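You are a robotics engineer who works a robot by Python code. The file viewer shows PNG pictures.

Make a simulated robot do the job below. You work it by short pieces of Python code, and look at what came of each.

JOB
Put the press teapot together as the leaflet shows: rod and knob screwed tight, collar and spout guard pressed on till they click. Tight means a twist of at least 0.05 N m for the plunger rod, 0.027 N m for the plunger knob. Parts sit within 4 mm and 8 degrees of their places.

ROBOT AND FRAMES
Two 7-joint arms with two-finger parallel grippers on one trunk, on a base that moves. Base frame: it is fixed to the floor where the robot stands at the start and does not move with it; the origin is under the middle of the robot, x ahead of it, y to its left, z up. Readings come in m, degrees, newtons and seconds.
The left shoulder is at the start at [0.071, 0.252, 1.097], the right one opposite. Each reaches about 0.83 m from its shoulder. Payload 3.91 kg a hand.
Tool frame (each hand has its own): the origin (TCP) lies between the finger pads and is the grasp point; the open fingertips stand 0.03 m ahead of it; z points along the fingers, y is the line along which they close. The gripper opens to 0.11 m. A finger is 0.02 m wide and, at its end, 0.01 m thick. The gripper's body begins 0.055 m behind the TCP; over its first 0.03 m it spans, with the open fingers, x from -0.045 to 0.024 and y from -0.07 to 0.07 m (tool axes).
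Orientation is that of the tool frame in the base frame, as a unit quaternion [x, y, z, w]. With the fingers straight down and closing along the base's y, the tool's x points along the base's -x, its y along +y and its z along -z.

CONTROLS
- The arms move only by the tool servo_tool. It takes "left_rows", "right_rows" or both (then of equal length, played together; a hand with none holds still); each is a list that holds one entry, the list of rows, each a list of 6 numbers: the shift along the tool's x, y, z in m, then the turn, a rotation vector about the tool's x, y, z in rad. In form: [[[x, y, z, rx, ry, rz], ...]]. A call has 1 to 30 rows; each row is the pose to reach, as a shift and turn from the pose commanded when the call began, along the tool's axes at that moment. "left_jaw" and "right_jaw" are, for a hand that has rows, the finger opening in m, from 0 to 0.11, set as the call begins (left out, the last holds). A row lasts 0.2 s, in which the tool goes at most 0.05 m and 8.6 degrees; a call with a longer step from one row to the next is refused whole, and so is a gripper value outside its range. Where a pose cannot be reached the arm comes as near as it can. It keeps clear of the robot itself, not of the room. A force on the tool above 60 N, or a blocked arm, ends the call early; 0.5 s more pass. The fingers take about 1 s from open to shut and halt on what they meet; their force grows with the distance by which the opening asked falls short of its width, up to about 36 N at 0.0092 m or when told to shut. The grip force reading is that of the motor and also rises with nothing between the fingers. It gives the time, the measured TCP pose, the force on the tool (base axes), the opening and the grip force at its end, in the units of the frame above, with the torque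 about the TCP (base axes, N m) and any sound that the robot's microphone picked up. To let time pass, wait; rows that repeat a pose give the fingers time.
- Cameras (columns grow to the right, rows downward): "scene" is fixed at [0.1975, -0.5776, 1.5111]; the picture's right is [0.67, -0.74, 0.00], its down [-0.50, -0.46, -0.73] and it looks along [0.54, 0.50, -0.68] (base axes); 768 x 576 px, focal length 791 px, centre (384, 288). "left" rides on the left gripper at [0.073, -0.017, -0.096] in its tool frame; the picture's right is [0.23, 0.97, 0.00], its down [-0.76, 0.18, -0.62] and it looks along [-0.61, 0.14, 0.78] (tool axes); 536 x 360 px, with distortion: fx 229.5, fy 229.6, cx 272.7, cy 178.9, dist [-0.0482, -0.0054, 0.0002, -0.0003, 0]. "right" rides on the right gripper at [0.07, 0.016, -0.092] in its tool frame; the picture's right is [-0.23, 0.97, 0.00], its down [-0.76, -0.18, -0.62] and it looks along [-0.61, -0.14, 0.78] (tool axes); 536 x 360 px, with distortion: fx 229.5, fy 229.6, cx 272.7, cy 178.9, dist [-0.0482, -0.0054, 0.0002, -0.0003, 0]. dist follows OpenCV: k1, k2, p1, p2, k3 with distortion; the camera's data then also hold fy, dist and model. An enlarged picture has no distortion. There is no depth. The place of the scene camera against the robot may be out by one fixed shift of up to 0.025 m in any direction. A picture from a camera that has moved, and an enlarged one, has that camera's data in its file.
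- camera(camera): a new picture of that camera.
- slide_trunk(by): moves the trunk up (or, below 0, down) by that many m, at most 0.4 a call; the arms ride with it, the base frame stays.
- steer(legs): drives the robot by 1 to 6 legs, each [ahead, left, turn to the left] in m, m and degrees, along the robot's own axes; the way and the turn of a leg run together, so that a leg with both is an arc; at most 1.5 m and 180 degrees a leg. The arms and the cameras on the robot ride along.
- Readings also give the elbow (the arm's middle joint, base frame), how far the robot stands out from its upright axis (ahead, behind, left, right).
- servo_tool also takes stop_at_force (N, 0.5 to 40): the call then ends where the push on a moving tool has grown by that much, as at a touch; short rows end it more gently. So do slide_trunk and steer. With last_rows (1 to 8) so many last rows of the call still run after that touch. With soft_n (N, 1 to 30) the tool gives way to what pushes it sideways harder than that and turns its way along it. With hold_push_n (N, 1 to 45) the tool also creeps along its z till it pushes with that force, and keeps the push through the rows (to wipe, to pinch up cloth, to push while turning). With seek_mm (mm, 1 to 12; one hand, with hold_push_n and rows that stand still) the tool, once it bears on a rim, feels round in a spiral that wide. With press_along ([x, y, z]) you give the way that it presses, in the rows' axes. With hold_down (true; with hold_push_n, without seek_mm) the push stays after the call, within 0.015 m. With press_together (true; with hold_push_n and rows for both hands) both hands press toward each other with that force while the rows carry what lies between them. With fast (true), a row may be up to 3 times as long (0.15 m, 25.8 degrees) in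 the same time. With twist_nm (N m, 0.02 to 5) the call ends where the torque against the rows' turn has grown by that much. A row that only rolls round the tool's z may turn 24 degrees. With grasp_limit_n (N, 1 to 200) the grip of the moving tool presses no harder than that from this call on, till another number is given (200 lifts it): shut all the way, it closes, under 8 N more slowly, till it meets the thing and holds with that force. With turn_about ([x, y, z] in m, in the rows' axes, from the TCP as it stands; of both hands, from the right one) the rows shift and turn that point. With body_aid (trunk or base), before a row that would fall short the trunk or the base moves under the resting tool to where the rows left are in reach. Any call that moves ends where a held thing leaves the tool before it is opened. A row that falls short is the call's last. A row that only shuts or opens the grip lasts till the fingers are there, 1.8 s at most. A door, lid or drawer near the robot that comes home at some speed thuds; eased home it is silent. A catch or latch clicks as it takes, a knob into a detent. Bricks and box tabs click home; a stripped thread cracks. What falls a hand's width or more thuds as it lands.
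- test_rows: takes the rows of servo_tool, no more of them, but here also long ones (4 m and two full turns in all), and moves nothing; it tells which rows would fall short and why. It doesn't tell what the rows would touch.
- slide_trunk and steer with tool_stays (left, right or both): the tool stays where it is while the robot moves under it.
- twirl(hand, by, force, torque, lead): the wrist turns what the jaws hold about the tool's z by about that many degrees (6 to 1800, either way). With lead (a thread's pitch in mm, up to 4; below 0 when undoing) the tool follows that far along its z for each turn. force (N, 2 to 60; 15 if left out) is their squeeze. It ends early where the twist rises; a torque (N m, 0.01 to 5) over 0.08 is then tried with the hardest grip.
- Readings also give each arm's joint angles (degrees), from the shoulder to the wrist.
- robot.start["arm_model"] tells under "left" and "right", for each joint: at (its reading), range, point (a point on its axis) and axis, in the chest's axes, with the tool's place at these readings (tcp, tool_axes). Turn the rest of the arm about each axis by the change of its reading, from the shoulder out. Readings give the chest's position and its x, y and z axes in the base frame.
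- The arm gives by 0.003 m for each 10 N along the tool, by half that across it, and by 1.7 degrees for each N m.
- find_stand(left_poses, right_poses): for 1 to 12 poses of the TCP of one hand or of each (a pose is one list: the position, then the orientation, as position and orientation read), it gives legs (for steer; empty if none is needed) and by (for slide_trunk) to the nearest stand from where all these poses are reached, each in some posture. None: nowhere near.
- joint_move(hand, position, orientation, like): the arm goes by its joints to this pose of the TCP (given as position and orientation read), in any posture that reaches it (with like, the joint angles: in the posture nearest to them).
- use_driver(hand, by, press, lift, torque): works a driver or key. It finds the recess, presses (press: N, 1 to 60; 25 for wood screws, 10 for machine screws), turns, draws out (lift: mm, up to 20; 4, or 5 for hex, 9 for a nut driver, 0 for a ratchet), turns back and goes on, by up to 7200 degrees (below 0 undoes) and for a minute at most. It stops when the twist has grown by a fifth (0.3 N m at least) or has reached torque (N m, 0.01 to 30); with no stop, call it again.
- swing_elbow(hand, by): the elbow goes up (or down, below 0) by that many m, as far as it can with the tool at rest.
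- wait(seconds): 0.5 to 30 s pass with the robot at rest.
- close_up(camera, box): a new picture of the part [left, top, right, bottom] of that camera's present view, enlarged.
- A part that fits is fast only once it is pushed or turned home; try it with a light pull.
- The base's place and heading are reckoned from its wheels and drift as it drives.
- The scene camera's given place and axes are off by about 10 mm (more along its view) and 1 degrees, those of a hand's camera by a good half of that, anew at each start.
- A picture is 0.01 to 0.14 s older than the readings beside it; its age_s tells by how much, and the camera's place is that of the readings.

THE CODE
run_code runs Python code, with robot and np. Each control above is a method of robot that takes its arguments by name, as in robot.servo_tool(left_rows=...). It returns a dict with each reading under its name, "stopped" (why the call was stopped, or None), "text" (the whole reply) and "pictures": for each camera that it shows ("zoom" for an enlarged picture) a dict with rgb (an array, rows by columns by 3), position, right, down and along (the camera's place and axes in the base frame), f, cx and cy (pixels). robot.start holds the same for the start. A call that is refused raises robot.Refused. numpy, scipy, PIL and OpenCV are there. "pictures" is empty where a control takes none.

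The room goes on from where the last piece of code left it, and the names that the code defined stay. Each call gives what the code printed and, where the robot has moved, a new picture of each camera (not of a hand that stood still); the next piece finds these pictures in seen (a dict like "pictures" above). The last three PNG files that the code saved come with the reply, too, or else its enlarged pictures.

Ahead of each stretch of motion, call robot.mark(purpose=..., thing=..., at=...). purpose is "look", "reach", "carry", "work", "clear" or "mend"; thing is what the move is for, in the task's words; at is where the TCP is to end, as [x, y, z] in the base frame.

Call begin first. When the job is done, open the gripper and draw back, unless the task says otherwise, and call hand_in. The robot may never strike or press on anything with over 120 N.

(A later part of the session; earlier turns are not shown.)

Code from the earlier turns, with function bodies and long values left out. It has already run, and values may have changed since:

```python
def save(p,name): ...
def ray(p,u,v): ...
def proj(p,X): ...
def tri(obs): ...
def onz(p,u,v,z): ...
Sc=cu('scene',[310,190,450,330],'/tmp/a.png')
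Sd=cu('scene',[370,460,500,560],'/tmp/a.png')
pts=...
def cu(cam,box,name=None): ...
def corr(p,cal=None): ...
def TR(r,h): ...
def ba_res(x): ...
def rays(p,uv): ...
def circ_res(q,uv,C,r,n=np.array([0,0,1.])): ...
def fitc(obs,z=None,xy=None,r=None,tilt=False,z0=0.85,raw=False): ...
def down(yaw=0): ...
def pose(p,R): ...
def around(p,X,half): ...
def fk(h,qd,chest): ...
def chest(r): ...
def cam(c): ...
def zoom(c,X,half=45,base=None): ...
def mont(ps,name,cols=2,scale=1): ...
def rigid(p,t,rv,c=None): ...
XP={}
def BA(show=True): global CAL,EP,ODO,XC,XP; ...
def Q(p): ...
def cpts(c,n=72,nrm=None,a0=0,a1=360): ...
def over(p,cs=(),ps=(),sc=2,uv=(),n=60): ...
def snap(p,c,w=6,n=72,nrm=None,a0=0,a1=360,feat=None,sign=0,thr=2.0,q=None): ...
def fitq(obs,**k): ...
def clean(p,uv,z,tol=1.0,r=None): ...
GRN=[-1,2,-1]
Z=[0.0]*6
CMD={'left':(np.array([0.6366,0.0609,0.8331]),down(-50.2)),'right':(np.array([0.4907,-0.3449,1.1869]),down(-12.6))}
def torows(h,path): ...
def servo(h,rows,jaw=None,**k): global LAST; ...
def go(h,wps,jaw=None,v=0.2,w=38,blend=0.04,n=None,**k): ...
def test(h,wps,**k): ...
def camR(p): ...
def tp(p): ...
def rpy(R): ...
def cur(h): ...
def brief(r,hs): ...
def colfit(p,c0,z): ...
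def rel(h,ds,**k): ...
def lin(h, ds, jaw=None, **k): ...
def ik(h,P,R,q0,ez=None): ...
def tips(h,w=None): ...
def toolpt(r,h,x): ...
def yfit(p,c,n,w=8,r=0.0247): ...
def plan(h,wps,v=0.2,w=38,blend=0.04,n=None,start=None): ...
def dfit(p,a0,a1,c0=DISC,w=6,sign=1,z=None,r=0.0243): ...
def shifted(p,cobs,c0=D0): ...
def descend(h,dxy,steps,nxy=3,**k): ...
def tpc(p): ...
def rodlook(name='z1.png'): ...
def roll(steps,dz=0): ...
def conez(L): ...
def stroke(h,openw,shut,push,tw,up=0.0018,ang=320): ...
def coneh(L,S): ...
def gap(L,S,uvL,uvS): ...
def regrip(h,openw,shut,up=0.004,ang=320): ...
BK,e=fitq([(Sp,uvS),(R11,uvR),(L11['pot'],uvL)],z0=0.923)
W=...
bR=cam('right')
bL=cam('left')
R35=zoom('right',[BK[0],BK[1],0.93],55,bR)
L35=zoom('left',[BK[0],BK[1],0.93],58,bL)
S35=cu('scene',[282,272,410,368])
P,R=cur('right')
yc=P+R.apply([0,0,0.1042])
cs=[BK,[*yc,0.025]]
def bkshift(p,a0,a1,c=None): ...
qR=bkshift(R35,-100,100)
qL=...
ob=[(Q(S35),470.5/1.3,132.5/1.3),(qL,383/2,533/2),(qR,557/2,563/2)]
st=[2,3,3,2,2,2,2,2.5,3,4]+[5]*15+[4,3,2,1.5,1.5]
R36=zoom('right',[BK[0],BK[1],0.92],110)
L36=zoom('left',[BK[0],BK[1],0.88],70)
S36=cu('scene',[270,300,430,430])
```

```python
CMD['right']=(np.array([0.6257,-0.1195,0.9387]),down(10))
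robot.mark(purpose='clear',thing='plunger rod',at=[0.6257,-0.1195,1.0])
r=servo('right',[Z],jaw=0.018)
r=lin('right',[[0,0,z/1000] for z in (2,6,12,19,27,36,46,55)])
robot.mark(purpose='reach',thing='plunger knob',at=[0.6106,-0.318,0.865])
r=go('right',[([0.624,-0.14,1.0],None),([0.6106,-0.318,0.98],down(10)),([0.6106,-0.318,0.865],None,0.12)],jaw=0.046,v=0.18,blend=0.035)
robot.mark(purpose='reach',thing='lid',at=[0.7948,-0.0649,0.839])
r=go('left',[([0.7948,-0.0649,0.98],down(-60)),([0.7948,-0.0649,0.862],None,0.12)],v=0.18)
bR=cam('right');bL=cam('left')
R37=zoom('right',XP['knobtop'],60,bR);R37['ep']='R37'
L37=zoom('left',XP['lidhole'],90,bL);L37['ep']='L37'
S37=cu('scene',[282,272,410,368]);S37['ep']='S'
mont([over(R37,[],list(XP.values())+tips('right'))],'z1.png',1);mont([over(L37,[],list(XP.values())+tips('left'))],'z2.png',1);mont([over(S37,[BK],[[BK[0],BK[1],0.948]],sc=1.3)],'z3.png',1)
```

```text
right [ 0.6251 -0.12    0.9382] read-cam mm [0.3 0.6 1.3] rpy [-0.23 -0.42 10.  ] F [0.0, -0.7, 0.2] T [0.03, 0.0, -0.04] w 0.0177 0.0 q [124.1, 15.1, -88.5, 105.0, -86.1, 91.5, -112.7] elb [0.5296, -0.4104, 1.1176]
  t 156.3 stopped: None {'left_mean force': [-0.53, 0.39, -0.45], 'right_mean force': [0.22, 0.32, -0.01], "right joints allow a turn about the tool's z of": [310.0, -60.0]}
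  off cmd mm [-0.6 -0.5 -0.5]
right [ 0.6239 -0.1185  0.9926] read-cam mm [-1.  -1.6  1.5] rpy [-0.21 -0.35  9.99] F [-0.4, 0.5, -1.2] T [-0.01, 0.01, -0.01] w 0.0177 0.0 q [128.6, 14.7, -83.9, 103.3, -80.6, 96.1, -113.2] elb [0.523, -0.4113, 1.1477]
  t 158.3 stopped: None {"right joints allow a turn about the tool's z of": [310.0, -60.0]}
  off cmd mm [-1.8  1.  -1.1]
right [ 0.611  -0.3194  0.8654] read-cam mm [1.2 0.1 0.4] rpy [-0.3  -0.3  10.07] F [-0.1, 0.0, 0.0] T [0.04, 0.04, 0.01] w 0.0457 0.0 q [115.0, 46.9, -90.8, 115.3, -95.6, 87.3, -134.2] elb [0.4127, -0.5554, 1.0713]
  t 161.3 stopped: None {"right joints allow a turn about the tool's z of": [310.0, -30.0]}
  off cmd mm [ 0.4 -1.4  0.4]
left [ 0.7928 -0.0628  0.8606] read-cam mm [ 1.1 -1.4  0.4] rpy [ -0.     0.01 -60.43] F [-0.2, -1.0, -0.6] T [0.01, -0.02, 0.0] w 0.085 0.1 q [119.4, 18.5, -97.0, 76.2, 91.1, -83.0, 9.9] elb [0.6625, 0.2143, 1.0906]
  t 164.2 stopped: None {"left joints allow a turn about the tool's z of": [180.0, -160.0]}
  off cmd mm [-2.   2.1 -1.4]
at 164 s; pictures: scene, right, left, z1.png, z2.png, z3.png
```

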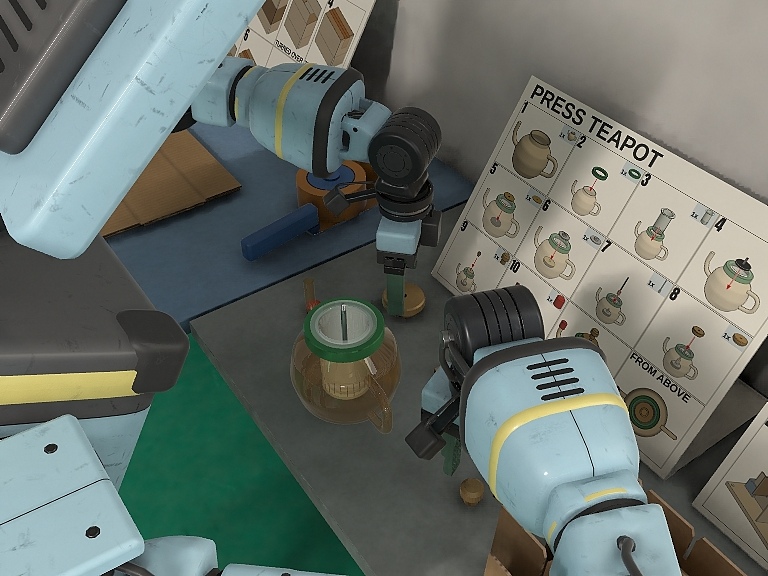

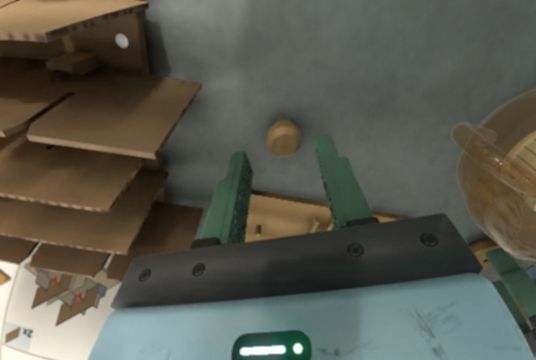

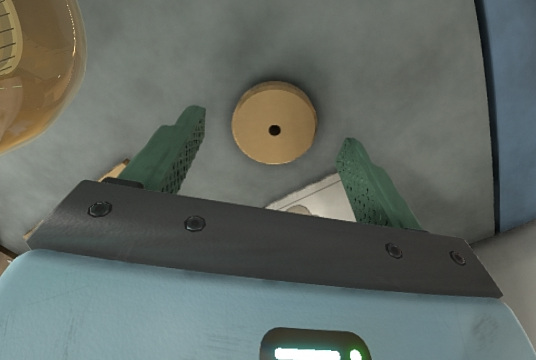

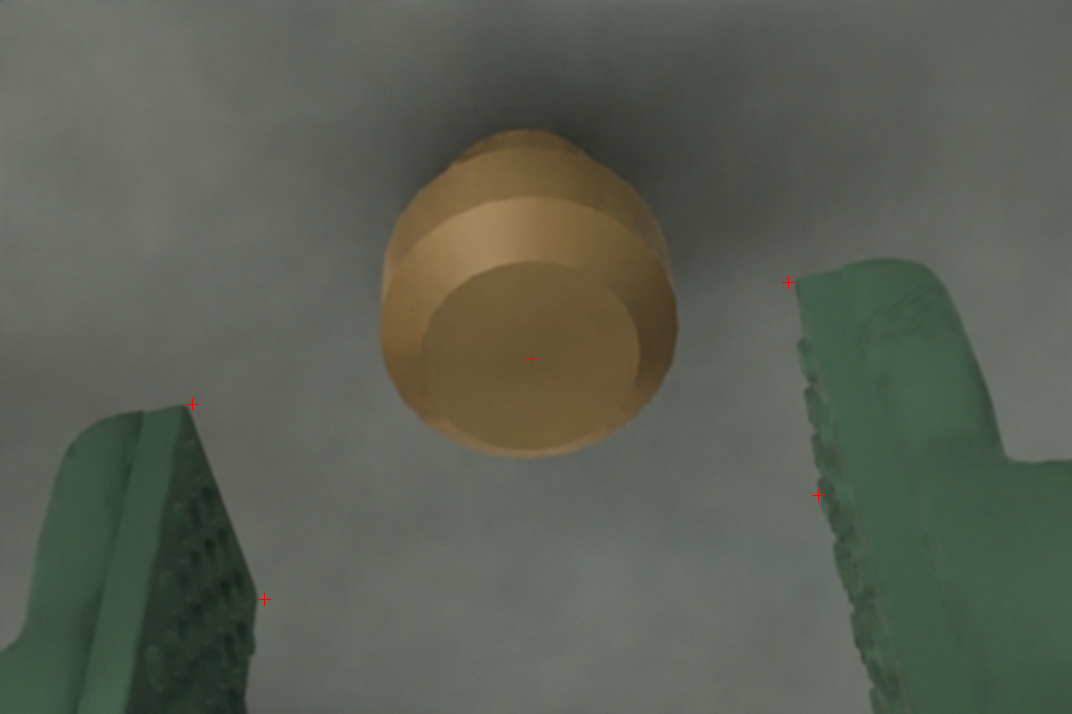

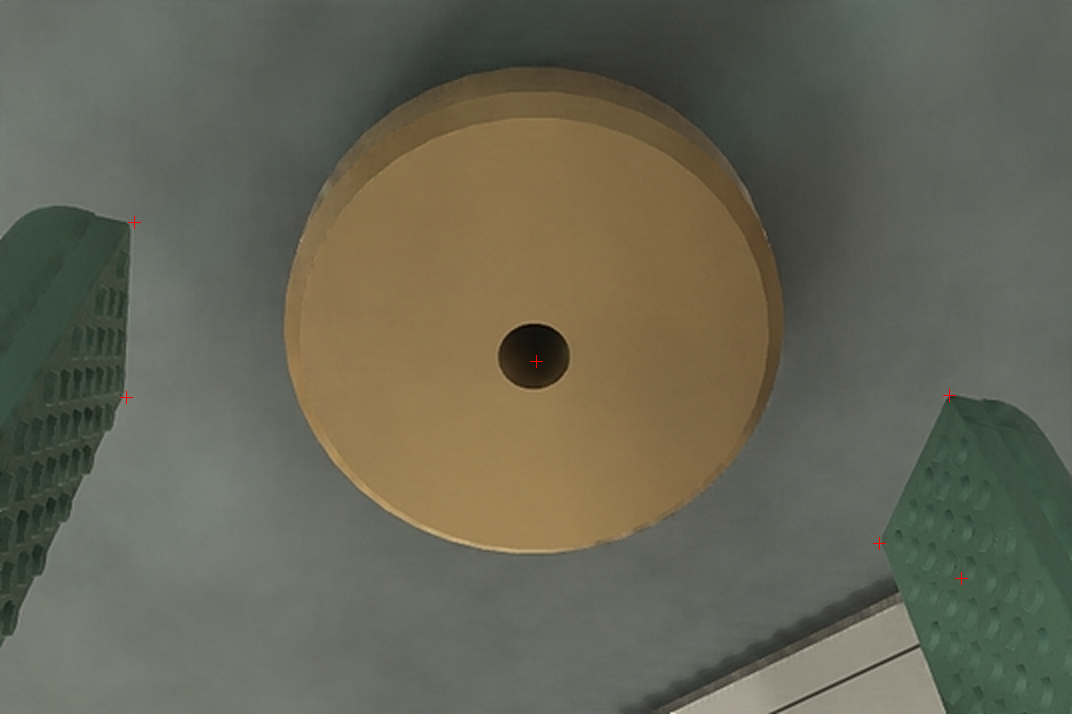

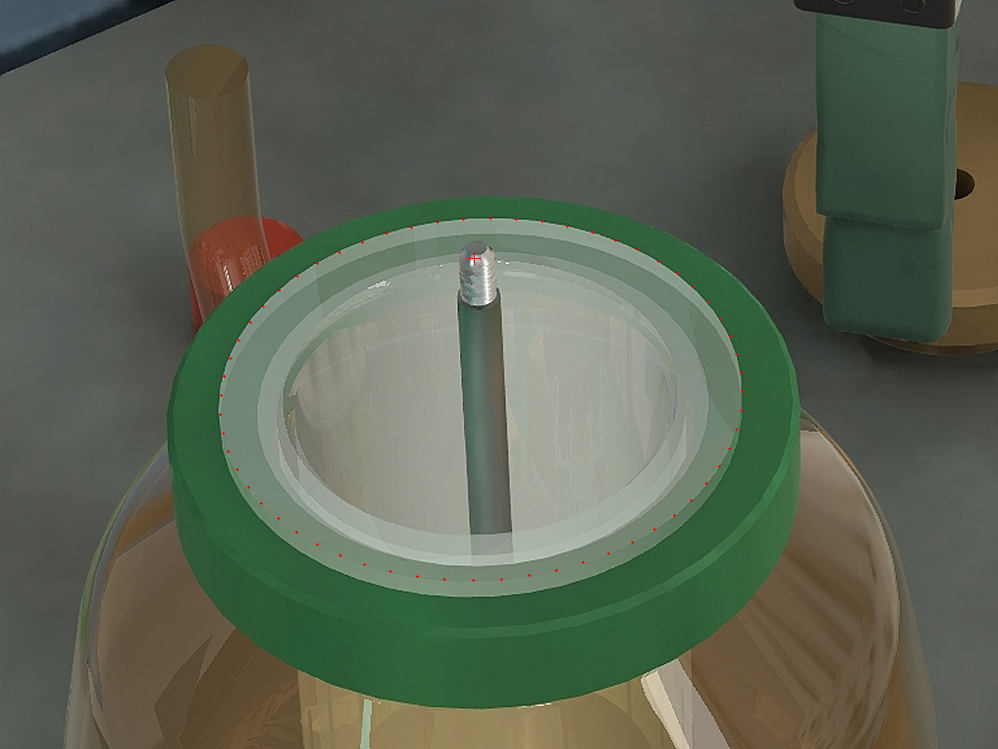

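```python
pts['lidhole']+=[(L37,534/2,356/2)];pts['knobtop']+=[(R37,531.5/2,356/2)]
qR=bkshift(R36,-100,100)
print('rod tip',tri([(Q(S37),477/1.3,250/1.3),(qR,273,273)]),onz(Q(S37),477/1.3,250/1.3,0.9482))
P,R=cur('left');g=onz(Q(L37),534/2,356/2,XP['lidhole'][2]);print(g,g-P)
print(fitq([(L37,np.array([(300,335),(535,117),(768,335),(530,548),(370,180),(698,180)])/2),(Sc,[(399,433),(480,380),(565,436),(484,490)])],z0=0.817))
print('side bottom',fitq([(L37,np.array([(535,67),(400,107),(670,107),(330,175),(738,175)])/2)],xy=g,r=0.0287,z0=0.805))
r=descend('left',(g-P)[:2],[2,3,4,4,4,3,2,1],jaw=0.078,stop_at_force=3)
assert not r['stopped']
r=servo('left',[Z],jaw=0.052)
L38=zoom('left',XP['lidhole'],90);L38['ep']='L38'
mont([over(L38,[],tips('left'))],'z1.png',1)
```

```text
right [ 0.6286 -0.1195  0.922   0.0369] 0.42
rod tip (array([ 0.6287, -0.1193,  0.9503]), [1.4, 1.4]) [ 0.6286 -0.1188  0.9482]
[ 0.794  -0.0646  0.8168] [ 0.0012 -0.0018 -0.0438]
(array([ 0.7941, -0.0648,  0.8168,  0.0268]), 1.0)
side bottom (array([ 0.794 , -0.0646,  0.8059,  0.0287]), 0.19)
left [ 0.7949 -0.0655  0.8389] read-cam mm [0.1 1.2 0.8] rpy [  0.05   0.05 -60.5 ] F [-0.5, -0.3, 0.0] T [-0.02, -0.03, 0.0] w 0.0781 0.1 q [117.2, 17.8, -97.4, 74.8, 89.6, -81.4, 9.4] elb [0.6618, 0.2081, 1.0772]
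  t 166.0 stopped: None {"left joints allow a turn about the tool's z of": [180.0, -160.0]}
  off cmd mm [-1.2  1.2 -0.1]
left [ 0.7949 -0.0655  0.839 ] read-cam mm [0.1 1.2 0.6] rpy [  0.05   0.05 -60.49] F [-0.3, -0.7, -0.3] T [0.0, 0.02, 0.0] w 0.057 17.2 q [117.2, 17.8, -97.4, 74.8, 89.6, -81.4, 9.4] elb [0.6618, 0.2081, 1.0772]
  t 166.8 stopped: None {'left_mean force': [0.16, 0.18, -0.1], 'right_mean force': [-0.04, 0.14, -0.06], "left joints allow a turn about the tool's z of": [180.0, -160.0]}
  off cmd mm [-1.2  1.2 -0. ]
at 167 s; pictures: scene, left, z1.png
```

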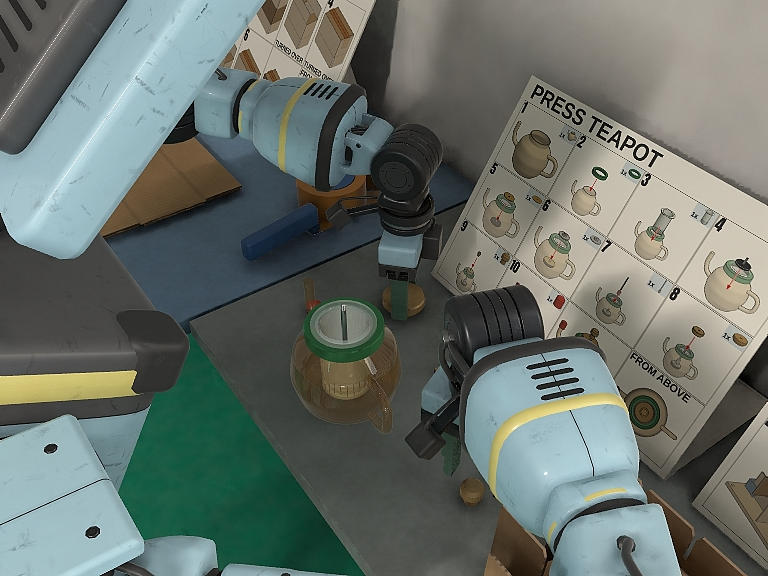

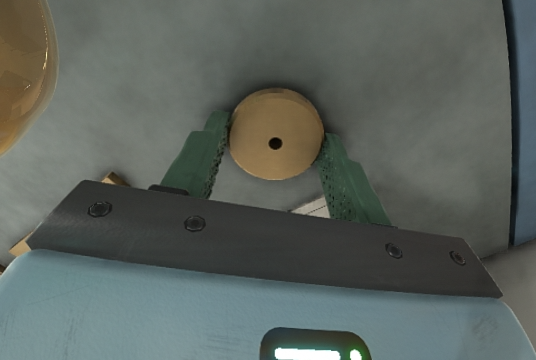

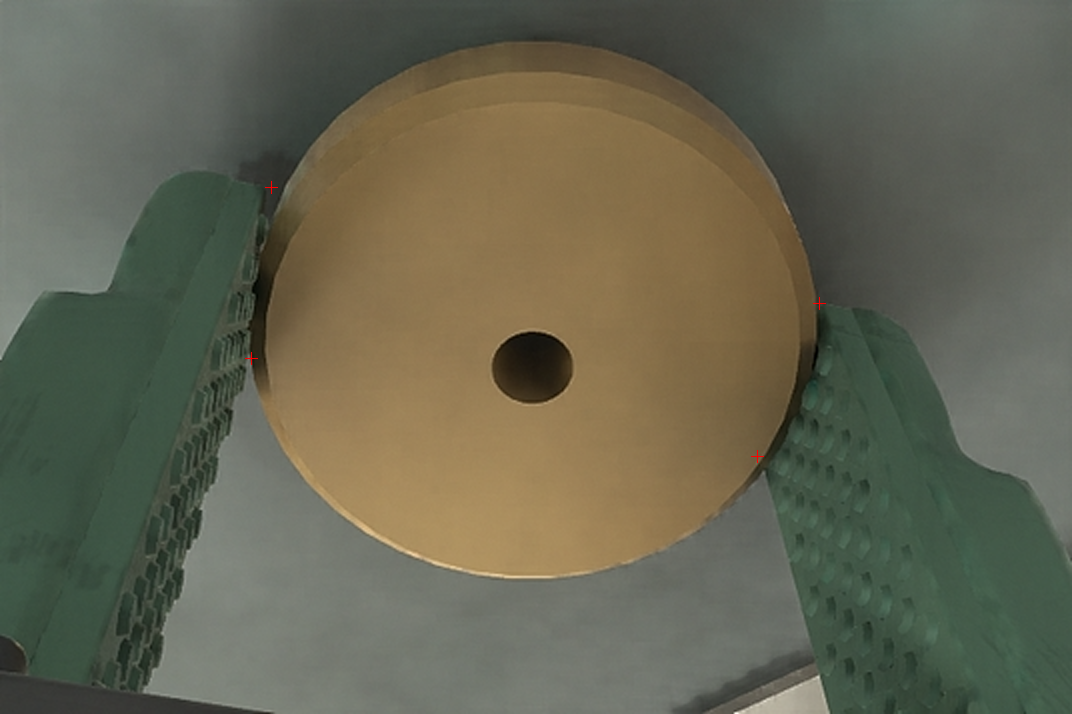

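```python
P,R=cur('left');g=onz(Q(L38),532.5/2,367.5/2,0.8168);LT=R.inv().apply(g-P);print('lid in tool',LT)
CMD['left']=(np.array([0.7950,-0.0651,0.839]),down(-60.45))
robot.mark(purpose='carry',thing='lid',at=[0.628,-0.119,0.955])
P=CMD['left'][0]
r=go('left',[(P+[0,0,0.012],None,0.06),([0.785,-0.068,1.025],None),([0.6284,-0.119,1.025],down(-60)),([0.6284,-0.119,0.999],None,0.06)],v=0.18,blend=0.035)
bL=cam('left')
L39=zoom('left',[BK[0],BK[1],0.945],100,bL);L39['ep']='L39'
L39s=zoom('left',[0.6638,-0.0252,0.9048],50,bL);L39s['ep']='L39'
S39=cu('scene',[282,255,410,351]);S39['ep']='S'
P,R=cur('left');g=P+R.apply(LT);print(g)
mont([over(L39,[BK],[g])],'z1.png',1);mont([over(S39,[BK],[g,[0.6286,-0.119,0.9487]],sc=1.3)],'z2.png',1);mont([over(L39s,[],[[0.6638,-0.0252,0.9048],XP['guardtop']])],'z3.png',1)
```

```text
lid in tool [ 0.0001 -0.      0.0222]
left [ 0.6298 -0.1207  0.9974] read-cam mm [-0.6  1.3  1.7] rpy [  0.11  -0.07 -59.95] F [0.7, 0.0, -0.6] T [0.0, -0.05, -0.01] w 0.057 17.5 q [133.3, 13.8, -88.8, 100.8, 103.4, -91.8, 39.9] elb [0.654, 0.1862, 1.1704]
  t 170.3 stopped: None {"left joints allow a turn about the tool's z of": [210.0, -150.0]}
  off cmd mm [ 1.4 -1.7 -1.6]
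[ 0.6298 -0.1207  0.9753]
at 170 s; pictures: scene, left, z1.png, z2.png, z3.png
```

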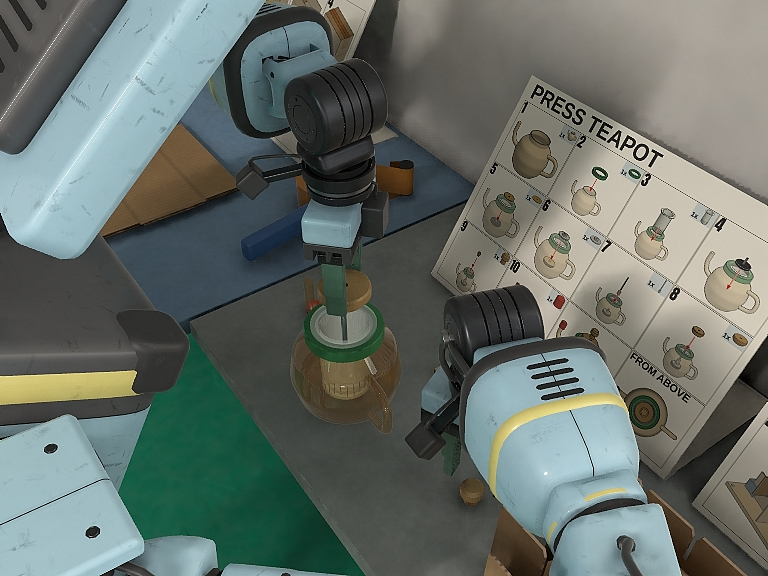

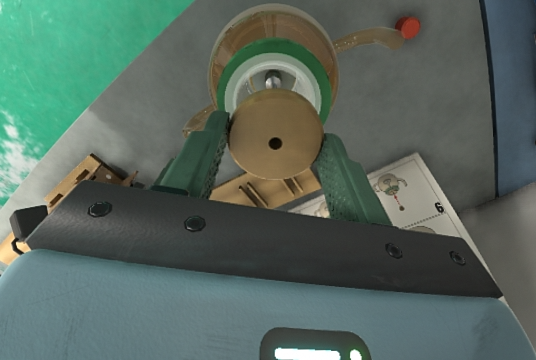

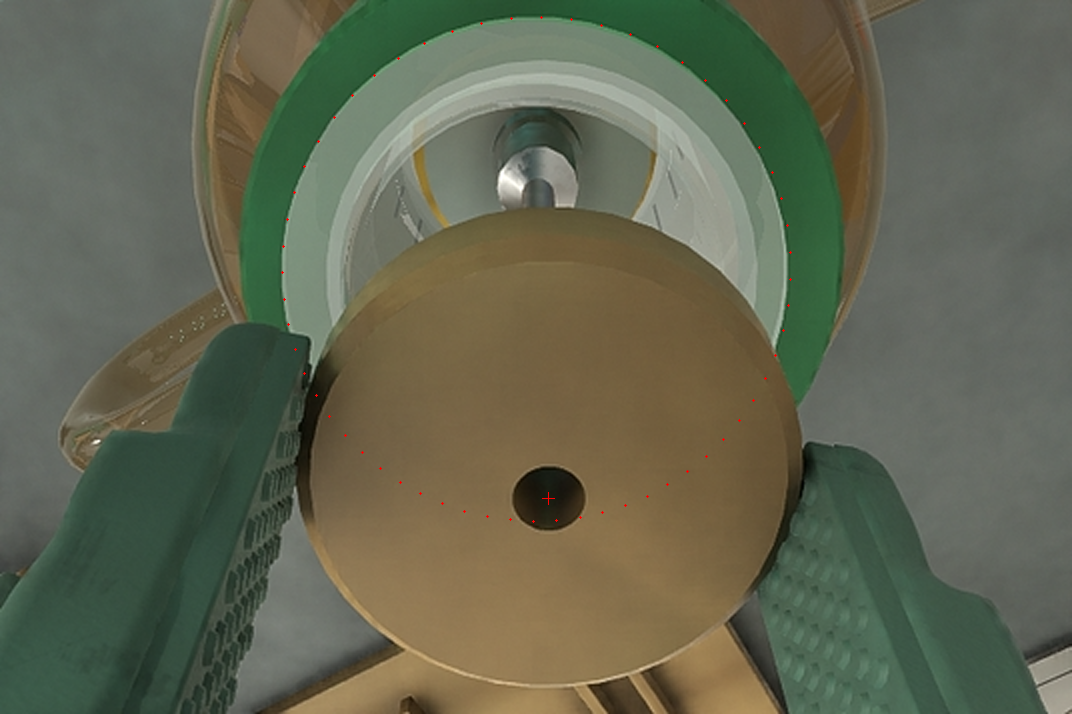

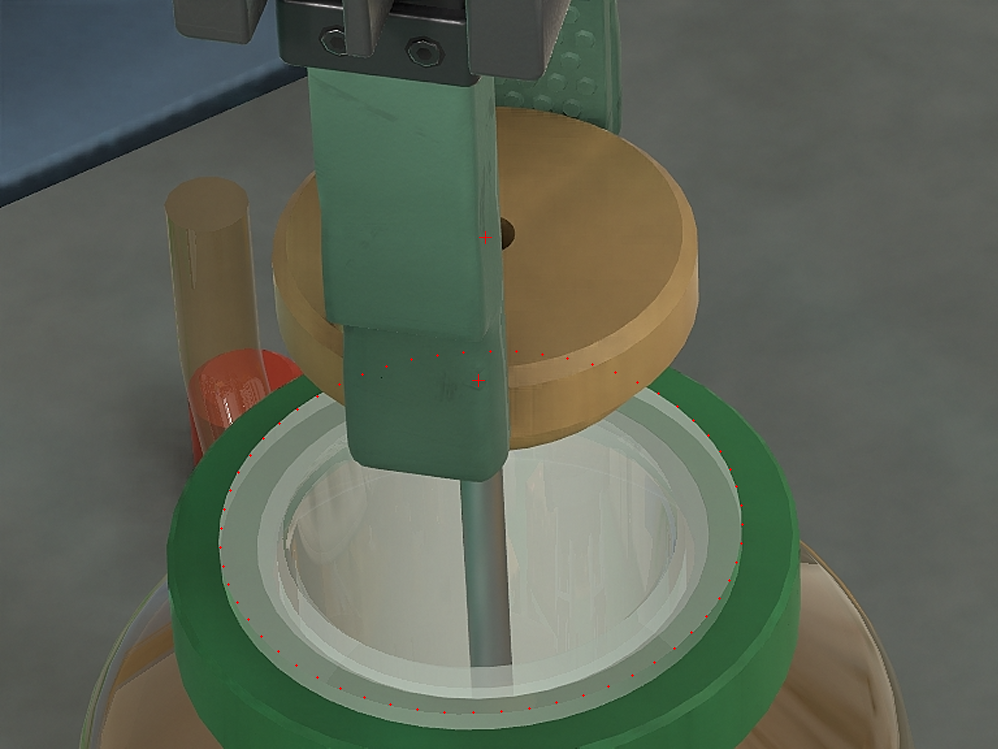

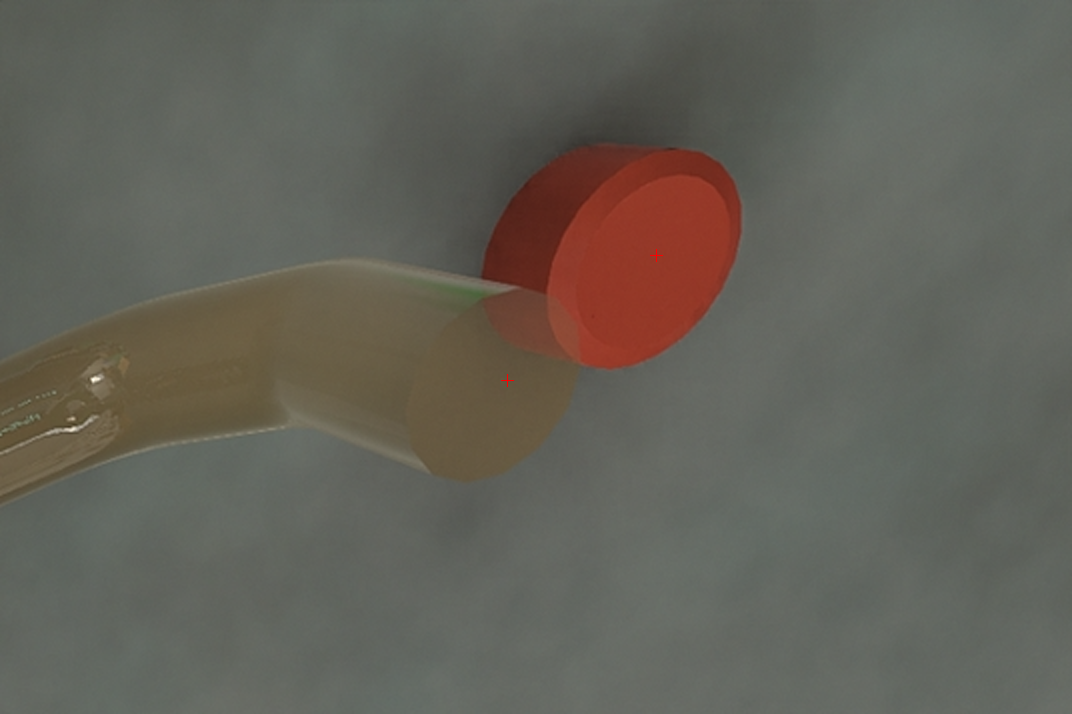

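```python
uv=clean(L39,snap(L39,[BK[0],BK[1],0.9195,0.0369],w=6,feat=GRN,sign=1,a0=40,a1=220,n=40,thr=5),0.9195,r=0.0369);o,e=fitq([(L39,uv)],z=0.9195,r=0.0369);print(o,e,fitq([(L39,uv)],z=0.9195))
qL=shifted(L39,o,BK)
print('cone',onz(qL,537.5/2,185/2,0.8628))
lc,e=fitq([(S39,np.array([(289,250),(682,235),(530,365),(530,109),(630,322),(640,162)])/1.3)],z=0.9753);print(lc,e)
u,v=proj(Q(S39),lc[:3])[0]
print(tri([(Q(S39),u,v),(qL,548.5/2,498/2)]))
```

```text
[ 0.6277 -0.1203  0.9195  0.0369] 0.5 (array([ 0.6281, -0.1209,  0.9195,  0.0376]), 0.21)
cone [ 0.6274 -0.1185  0.8628]
[ 0.6299 -0.1205  0.9753  0.0267] 1.9
(array([ 0.6298, -0.1202,  0.9749]), [0.4, 0.4])
at 170 s; pictures: none, as the robot has not moved
```

```python
st=[1,1.2,1.2,1,1,1,1,1,1.2,1.5,2,2.5,3,3,3,3,2.5,2,1.5,1.5,1.5,1.5,1.5,1.2,1,1,1,0.8];print(sum(st))
r=descend('left',[-0.0021,0.0012],st,stop_at_force=4)
S40=cu('scene',[282,272,410,368]);S40['ep']='S'
L40=zoom('left',[BK[0],BK[1],0.93],110);L40['ep']='L40'
mont([over(L40,[BK])],'z1.png',1);mont([over(S40,[BK],[],sc=1.3)],'z2.png',1)
```

```text
44.6
left [ 0.6262 -0.1194  0.9552] read-cam mm [ 1.8 -0.3  1.7] rpy [ -0.06  -0.07 -59.95] F [0.7, 0.9, 0.5] T [0.05, 0.01, -0.01] w 0.057 17.6 q [129.7, 14.2, -92.0, 103.1, 99.2, -88.3, 41.2] elb [0.6594, 0.1873, 1.1498]
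  t 176.5 stopped: stopped in row 28 (left hand): the force on the tool changed by as much as was asked; the commanded pose now lies on the row's line, as far along as the tool got {"left joints allow a turn about the tool's z of": [210.0, -130.0], 'stopped in row 28 (left hand)': "the force on the tool changed by as much as was asked; the commanded pose now lies on the row's line, as far along as the tool got"}
  off cmd mm [0. 0. 0.]
at 176 s; pictures: scene, left, z1.png, z2.png
```

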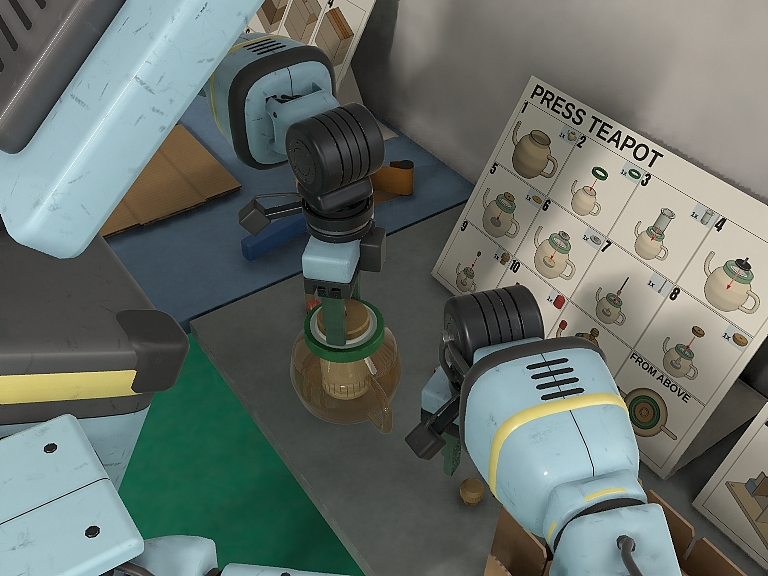

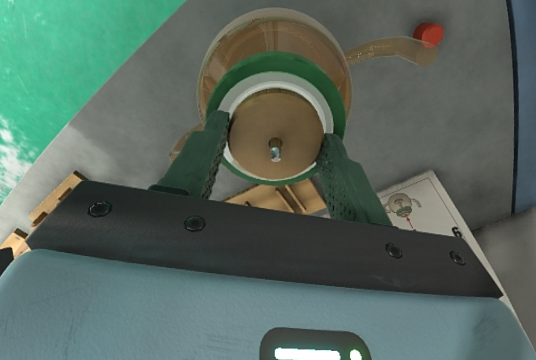

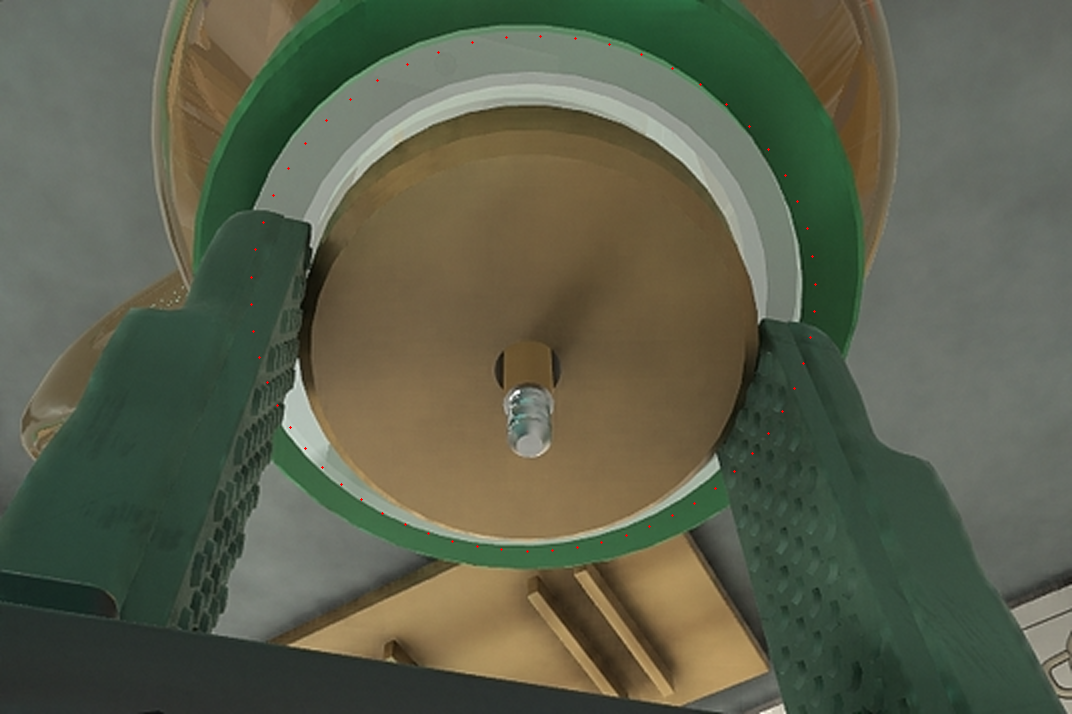

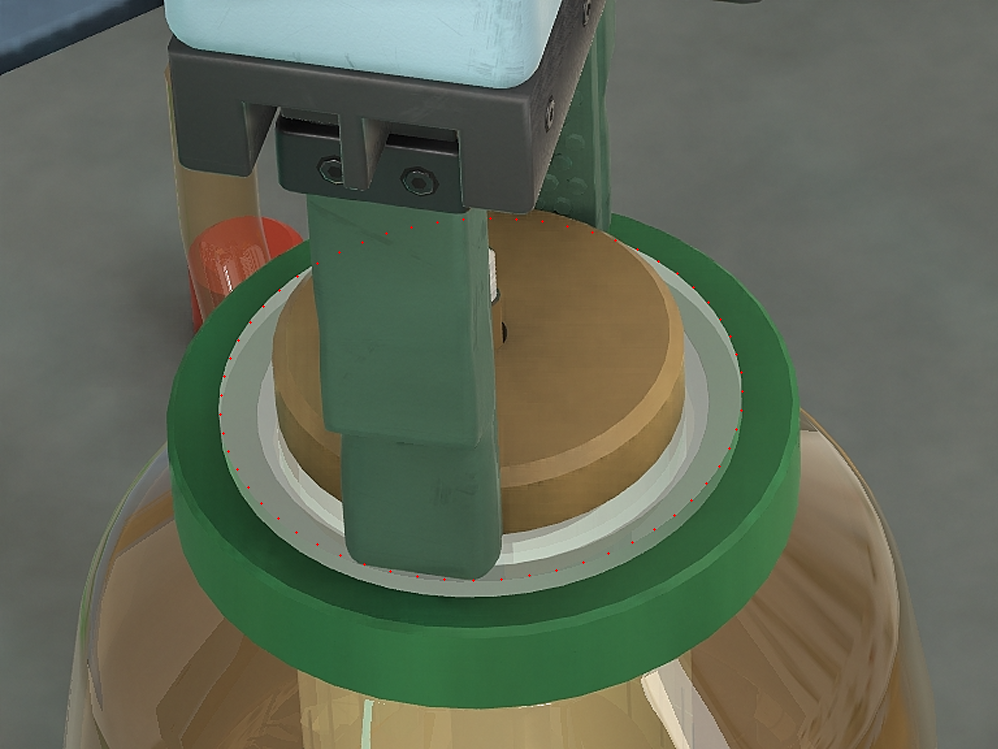

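```python
CMD['left']=(np.array([0.6277,-0.119,0.9555]),down(-60))
robot.mark(purpose='clear',thing='lid',at=[0.735,0.08,1.04])
r=servo('left',[Z],jaw=0.072)
P=CMD['left'][0]
r=go('left',[(P+[0,0,0.015],None,0.05),(P+[0,0,0.06],None,0.12),([0.735,0.08,1.04],down(-55))],v=0.18,blend=0.03)
S41=cu('scene',[282,272,410,368]);S41['ep']='S'
L41=zoom('left',[BK[0],BK[1],0.935],60);L41['ep']='L41'
R41=zoom('right',XP['knobtop'],60);R41['ep']='R41'
P,R=tp(R37)
k1,e=fitq([(R37,np.array([(424,357),(531,261),(640,355),(531,451),(456,289),(607,289)])/2),(Sd,[(552,146),(601,104),(650,146),(601,189)])],z0=0.823);print(k1,e,R.inv().apply(k1[:3]-P))
k2,e=fitq([(R37,np.array([(381,325),(528,197),(678,325),(530,458),(425,235),(632,235),(425,418),(635,418)])/2)],xy=k1,z0=0.818);print(k2,e)
print(fitq([(R37,np.array([(525,149),(430,185),(620,182)])/2)],xy=k1,r=k2[3],z0=0.811))
mont([over(L41,[BK])],'z1.png',1);mont([over(S41,[BK],[],sc=1.3)],'z2.png',1)
```

```text
left [ 0.6262 -0.1194  0.9551] read-cam mm [ 1.8 -0.3  1.7] rpy [ -0.06  -0.07 -59.95] F [0.3, 0.2, 0.1] T [0.0, 0.02, -0.02] w 0.072 0.1 q [129.7, 14.2, -92.0, 103.1, 99.2, -88.3, 41.2] elb [0.6594, 0.1873, 1.1498]
  t 177.0 stopped: None {'left_mean force': [0.11, -0.14, -0.04], 'right_mean force': [-0.06, -0.03, 0.04], "left joints allow a turn about the tool's z of": [210.0, -130.0]}
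  off cmd mm [-1.5 -0.4 -0.4]
left [0.7333 0.0796 1.0384] read-cam mm [0.6 0.9 2.4] rpy [ -0.23   0.31 -55.2 ] F [0.3, 0.5, -0.7] T [-0.01, 0.0, 0.0] w 0.072 0.1 q [134.9, 44.0, -86.9, 102.7, 104.0, -100.9, 17.7] elb [0.6169, 0.357, 1.1676]
  t 179.8 stopped: None {"left joints allow a turn about the tool's z of": [190.0, -160.0]}
  off cmd mm [-1.7 -0.4 -1.6]
[ 0.6105 -0.318   0.8231  0.009 ] 0.59 [0.0004 0.0021 0.0422]
[ 0.6105 -0.318   0.8189  0.0124] 0.85
(array([ 0.6105, -0.318 ,  0.8103,  0.0124]), 0.97)
at 180 s; pictures: scene, left, z1.png, z2.png
```

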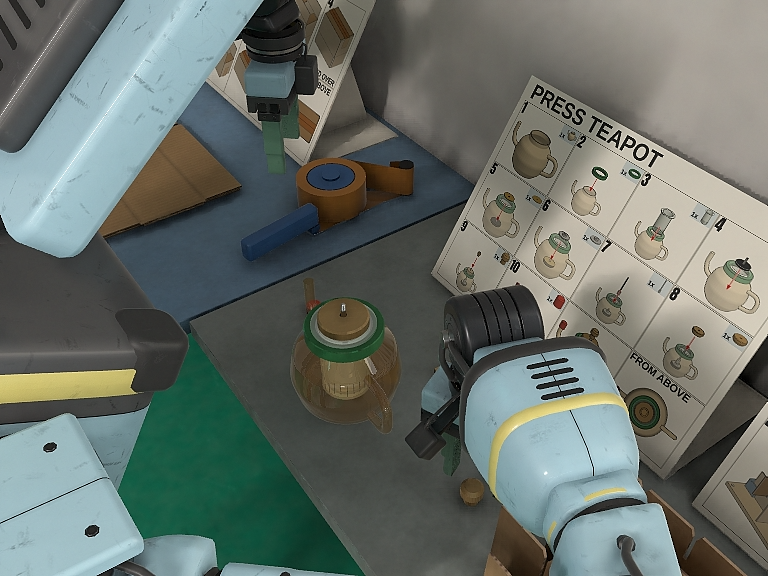

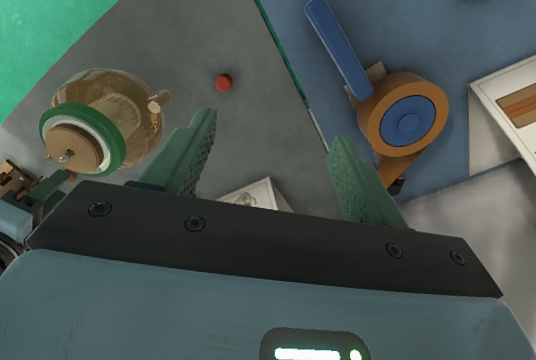

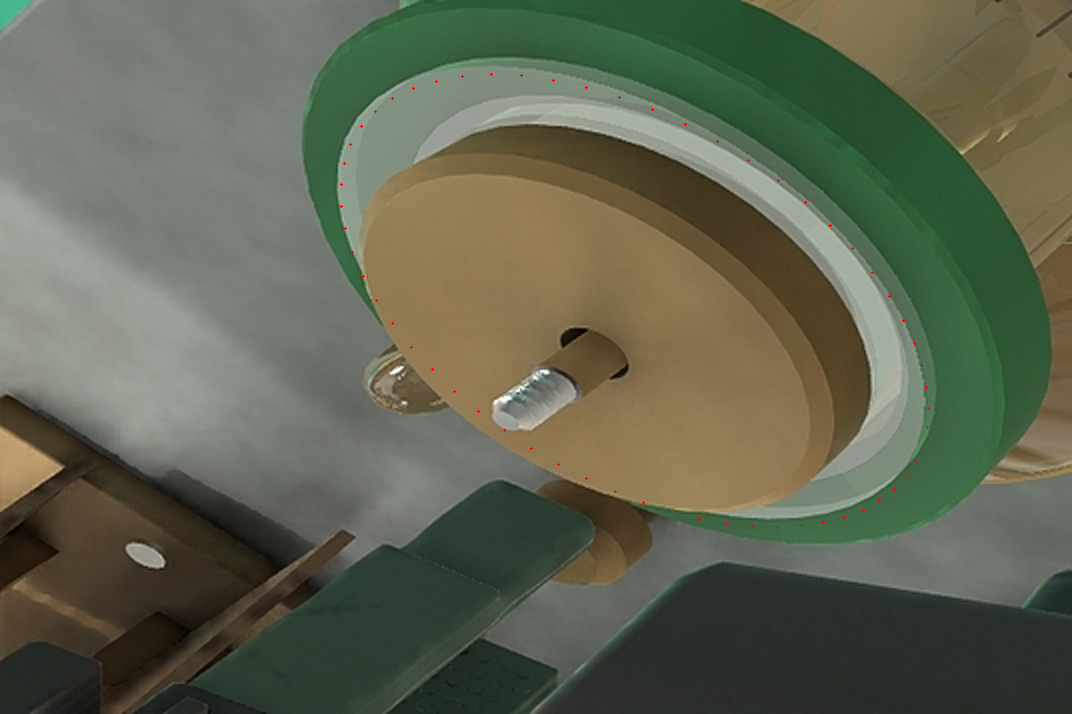

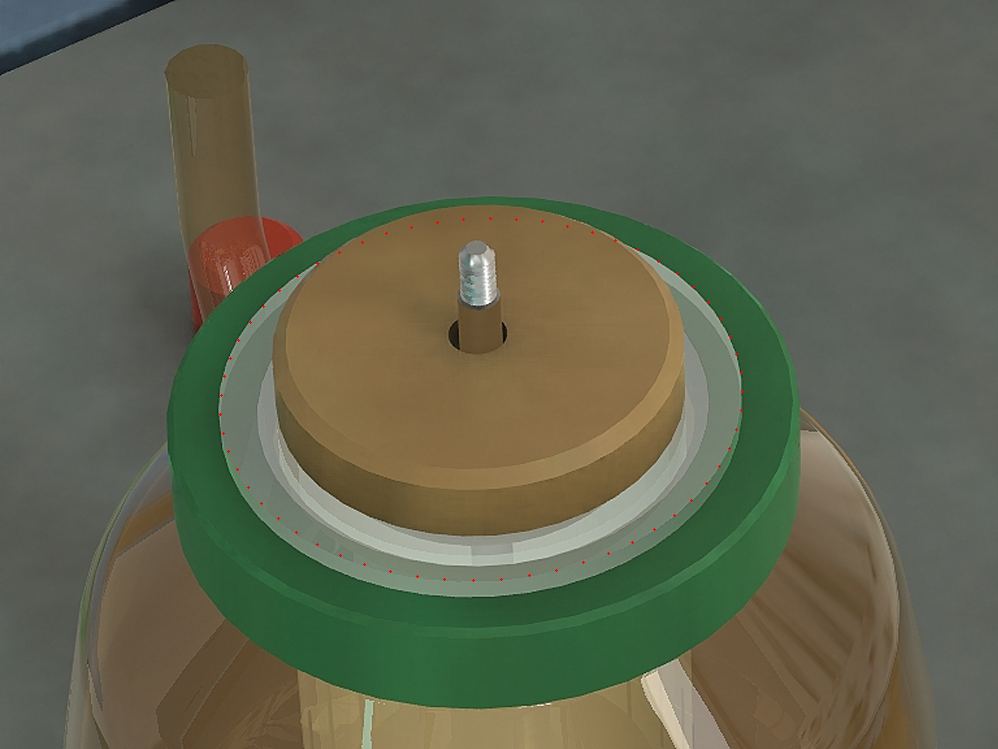

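```python
robot.mark(purpose='reach',thing='plunger knob',at=[0.6105,-0.318,0.839])
CMD['right']=tp(R37);P=CMD['right'][0]
r=go('right',[([0.6105,-0.318,0.857],down(10)),([0.6105,-0.318,0.8385],None)],v=0.024,blend=0.003,stop_at_force=3)
assert not r['stopped']
r=servo('right',[Z],jaw=0.018)
R42=zoom('right',XP['knobtop'],60);R42['ep']='R42'
P,R=cur('right');mont([over(R42,[[*(P+R.apply([0,0,0.0154])),0.009],[*(P+R.apply([0,0,0.0196])),0.0124]],tips('right'))],'z1.png',1)
qL=shifted(L41,fitq([(L41,np.array([(337,190),(355,115),(480,69),(620,88),(800,185),(924,400),(880,487),(760,519)])/2)],z=BK[2],r=BK[3])[0],BK)
RT,e=tri([(Q(S41),476/1.3,247/1.3),(qL,506/2,419/2)]);print(RT,e,tri([(Q(S41),478/1.3,334/1.3),(qL,594.5/2,353/2)]))
```

```text
right [ 0.6109 -0.3179  0.8387] read-cam mm [0.1 0.4 0.2] rpy [ 0.16 -0.13 10.05] F [0.2, -0.8, -0.3] T [0.02, 0.02, 0.02] w 0.0457 0.0 q [111.8, 46.5, -92.1, 114.1, -98.4, 84.7, -134.7] elb [0.4114, -0.5501, 1.0617]
  t 181.8 stopped: None {"right joints allow a turn about the tool's z of": [310.0, -30.0]}
  off cmd mm [0.4 0.1 0.2]
right [ 0.6105 -0.3173  0.8386] read-cam mm [0.1 0.3 0.2] rpy [ 0.16 -0.12 10.06] F [0.6, -0.6, 0.6] T [0.01, -0.02, -0.01] w 0.0238 21.2 q [111.8, 46.5, -92.1, 114.2, -98.4, 84.8, -134.6] elb [0.4114, -0.5501, 1.0617]
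  t 182.6 stopped: None {'left_mean force': [-0.12, 0.27, -0.35], 'right_mean force': [-0.32, -0.31, 0.17], "right joints allow a turn about the tool's z of": [310.0, -30.0]}
  off cmd mm [0.  0.7 0.1]
[ 0.6282 -0.1191  0.9493] [0.0, 0.0] (array([ 0.6278, -0.119 ,  0.9329]), [0.1, 0.1])
at 183 s; pictures: scene, right, z1.png
```

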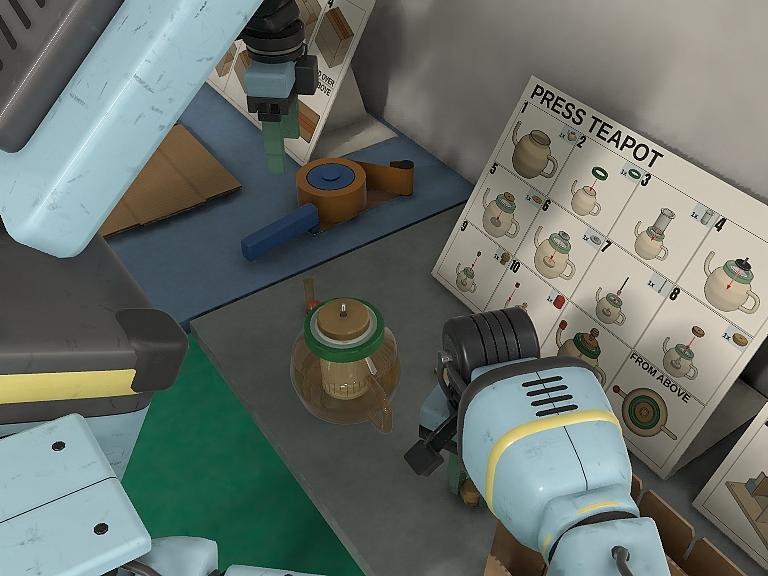

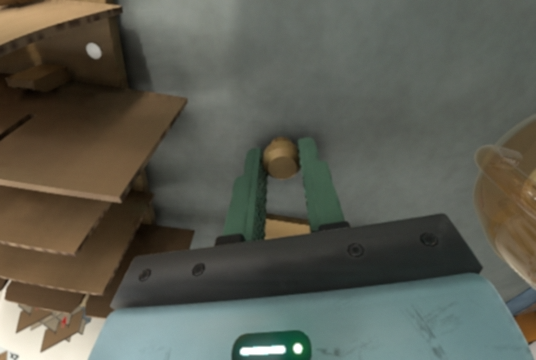

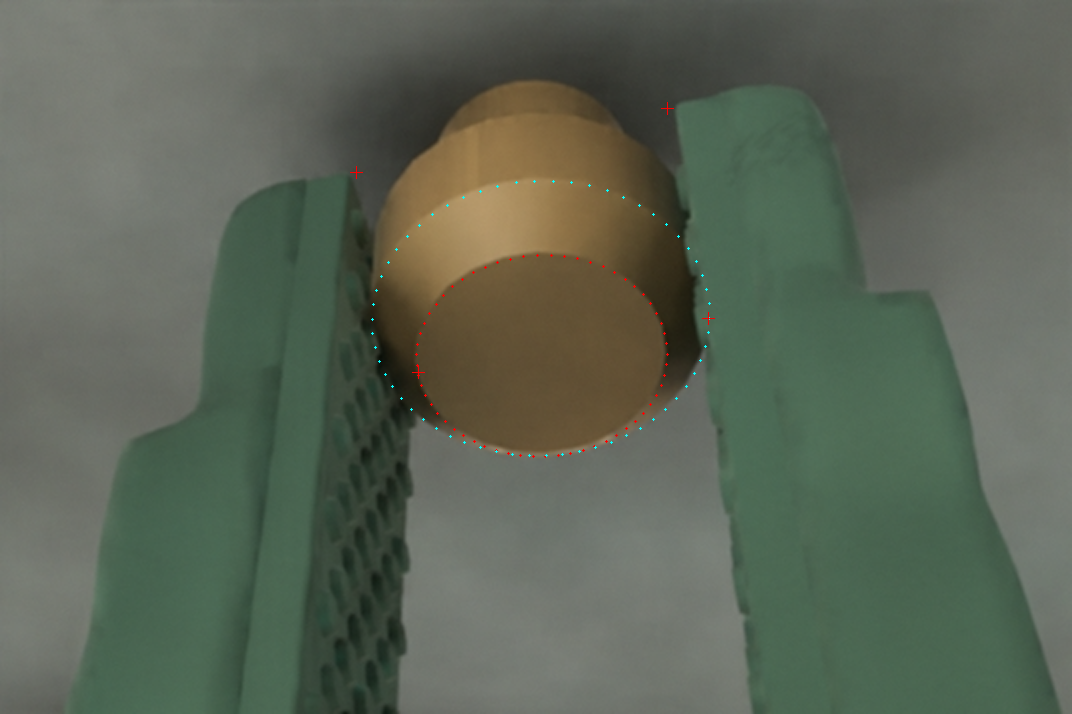

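```python
robot.mark(purpose='carry',thing='plunger knob',at=[0.6282,-0.1191,0.984])
P=CMD['right'][0]
r=go('right',[(P+[0,0,0.02],None,0.07),([0.6115,-0.305,1.02],down(25)),([0.6285,-0.1200,1.022],down(58)),([0.6285,-0.1200,0.998],None,0.06)],v=0.18,blend=0.035)
R43=zoom('right',[BK[0],BK[1],0.945],85);R43['ep']='R43'
L43=zoom('left',[BK[0],BK[1],0.95],60);L43['ep']='L43'
S43=cu('scene',[282,262,410,358]);S43['ep']='S'
P,R=cur('right');cs=[BK]+[[*(P+R.apply([0.0001,0,z])),rr] for z,rr in((0.0196,0.0124),(0.041,0.0075))];print(P+R.apply([0,0,0.041]))
mont([over(R43,cs)],'z1.png',1);mont([over(L43,cs,[RT])],'z2.png',1);mont([over(S43,cs,[RT],sc=1.3)],'z3.png',1)
```

```text
right [ 0.628  -0.1191  0.9964] read-cam mm [-1.   0.3  2.5] rpy [-0.24 -0.19 57.83] F [1.3, 0.3, -0.1] T [0.01, 0.0, -0.02] w 0.0238 21.2 q [126.8, 14.4, -82.0, 102.1, -81.6, 97.9, -161.7] elb [0.5267, -0.406, 1.1403]
  t 186.1 stopped: None {"right joints allow a turn about the tool's z of": [350.0, -10.0]}
  off cmd mm [-0.5  0.9 -1.6]
[ 0.6283 -0.119   0.9554]
at 186 s; pictures: scene, right, z1.png, z2.png, z3.png
```

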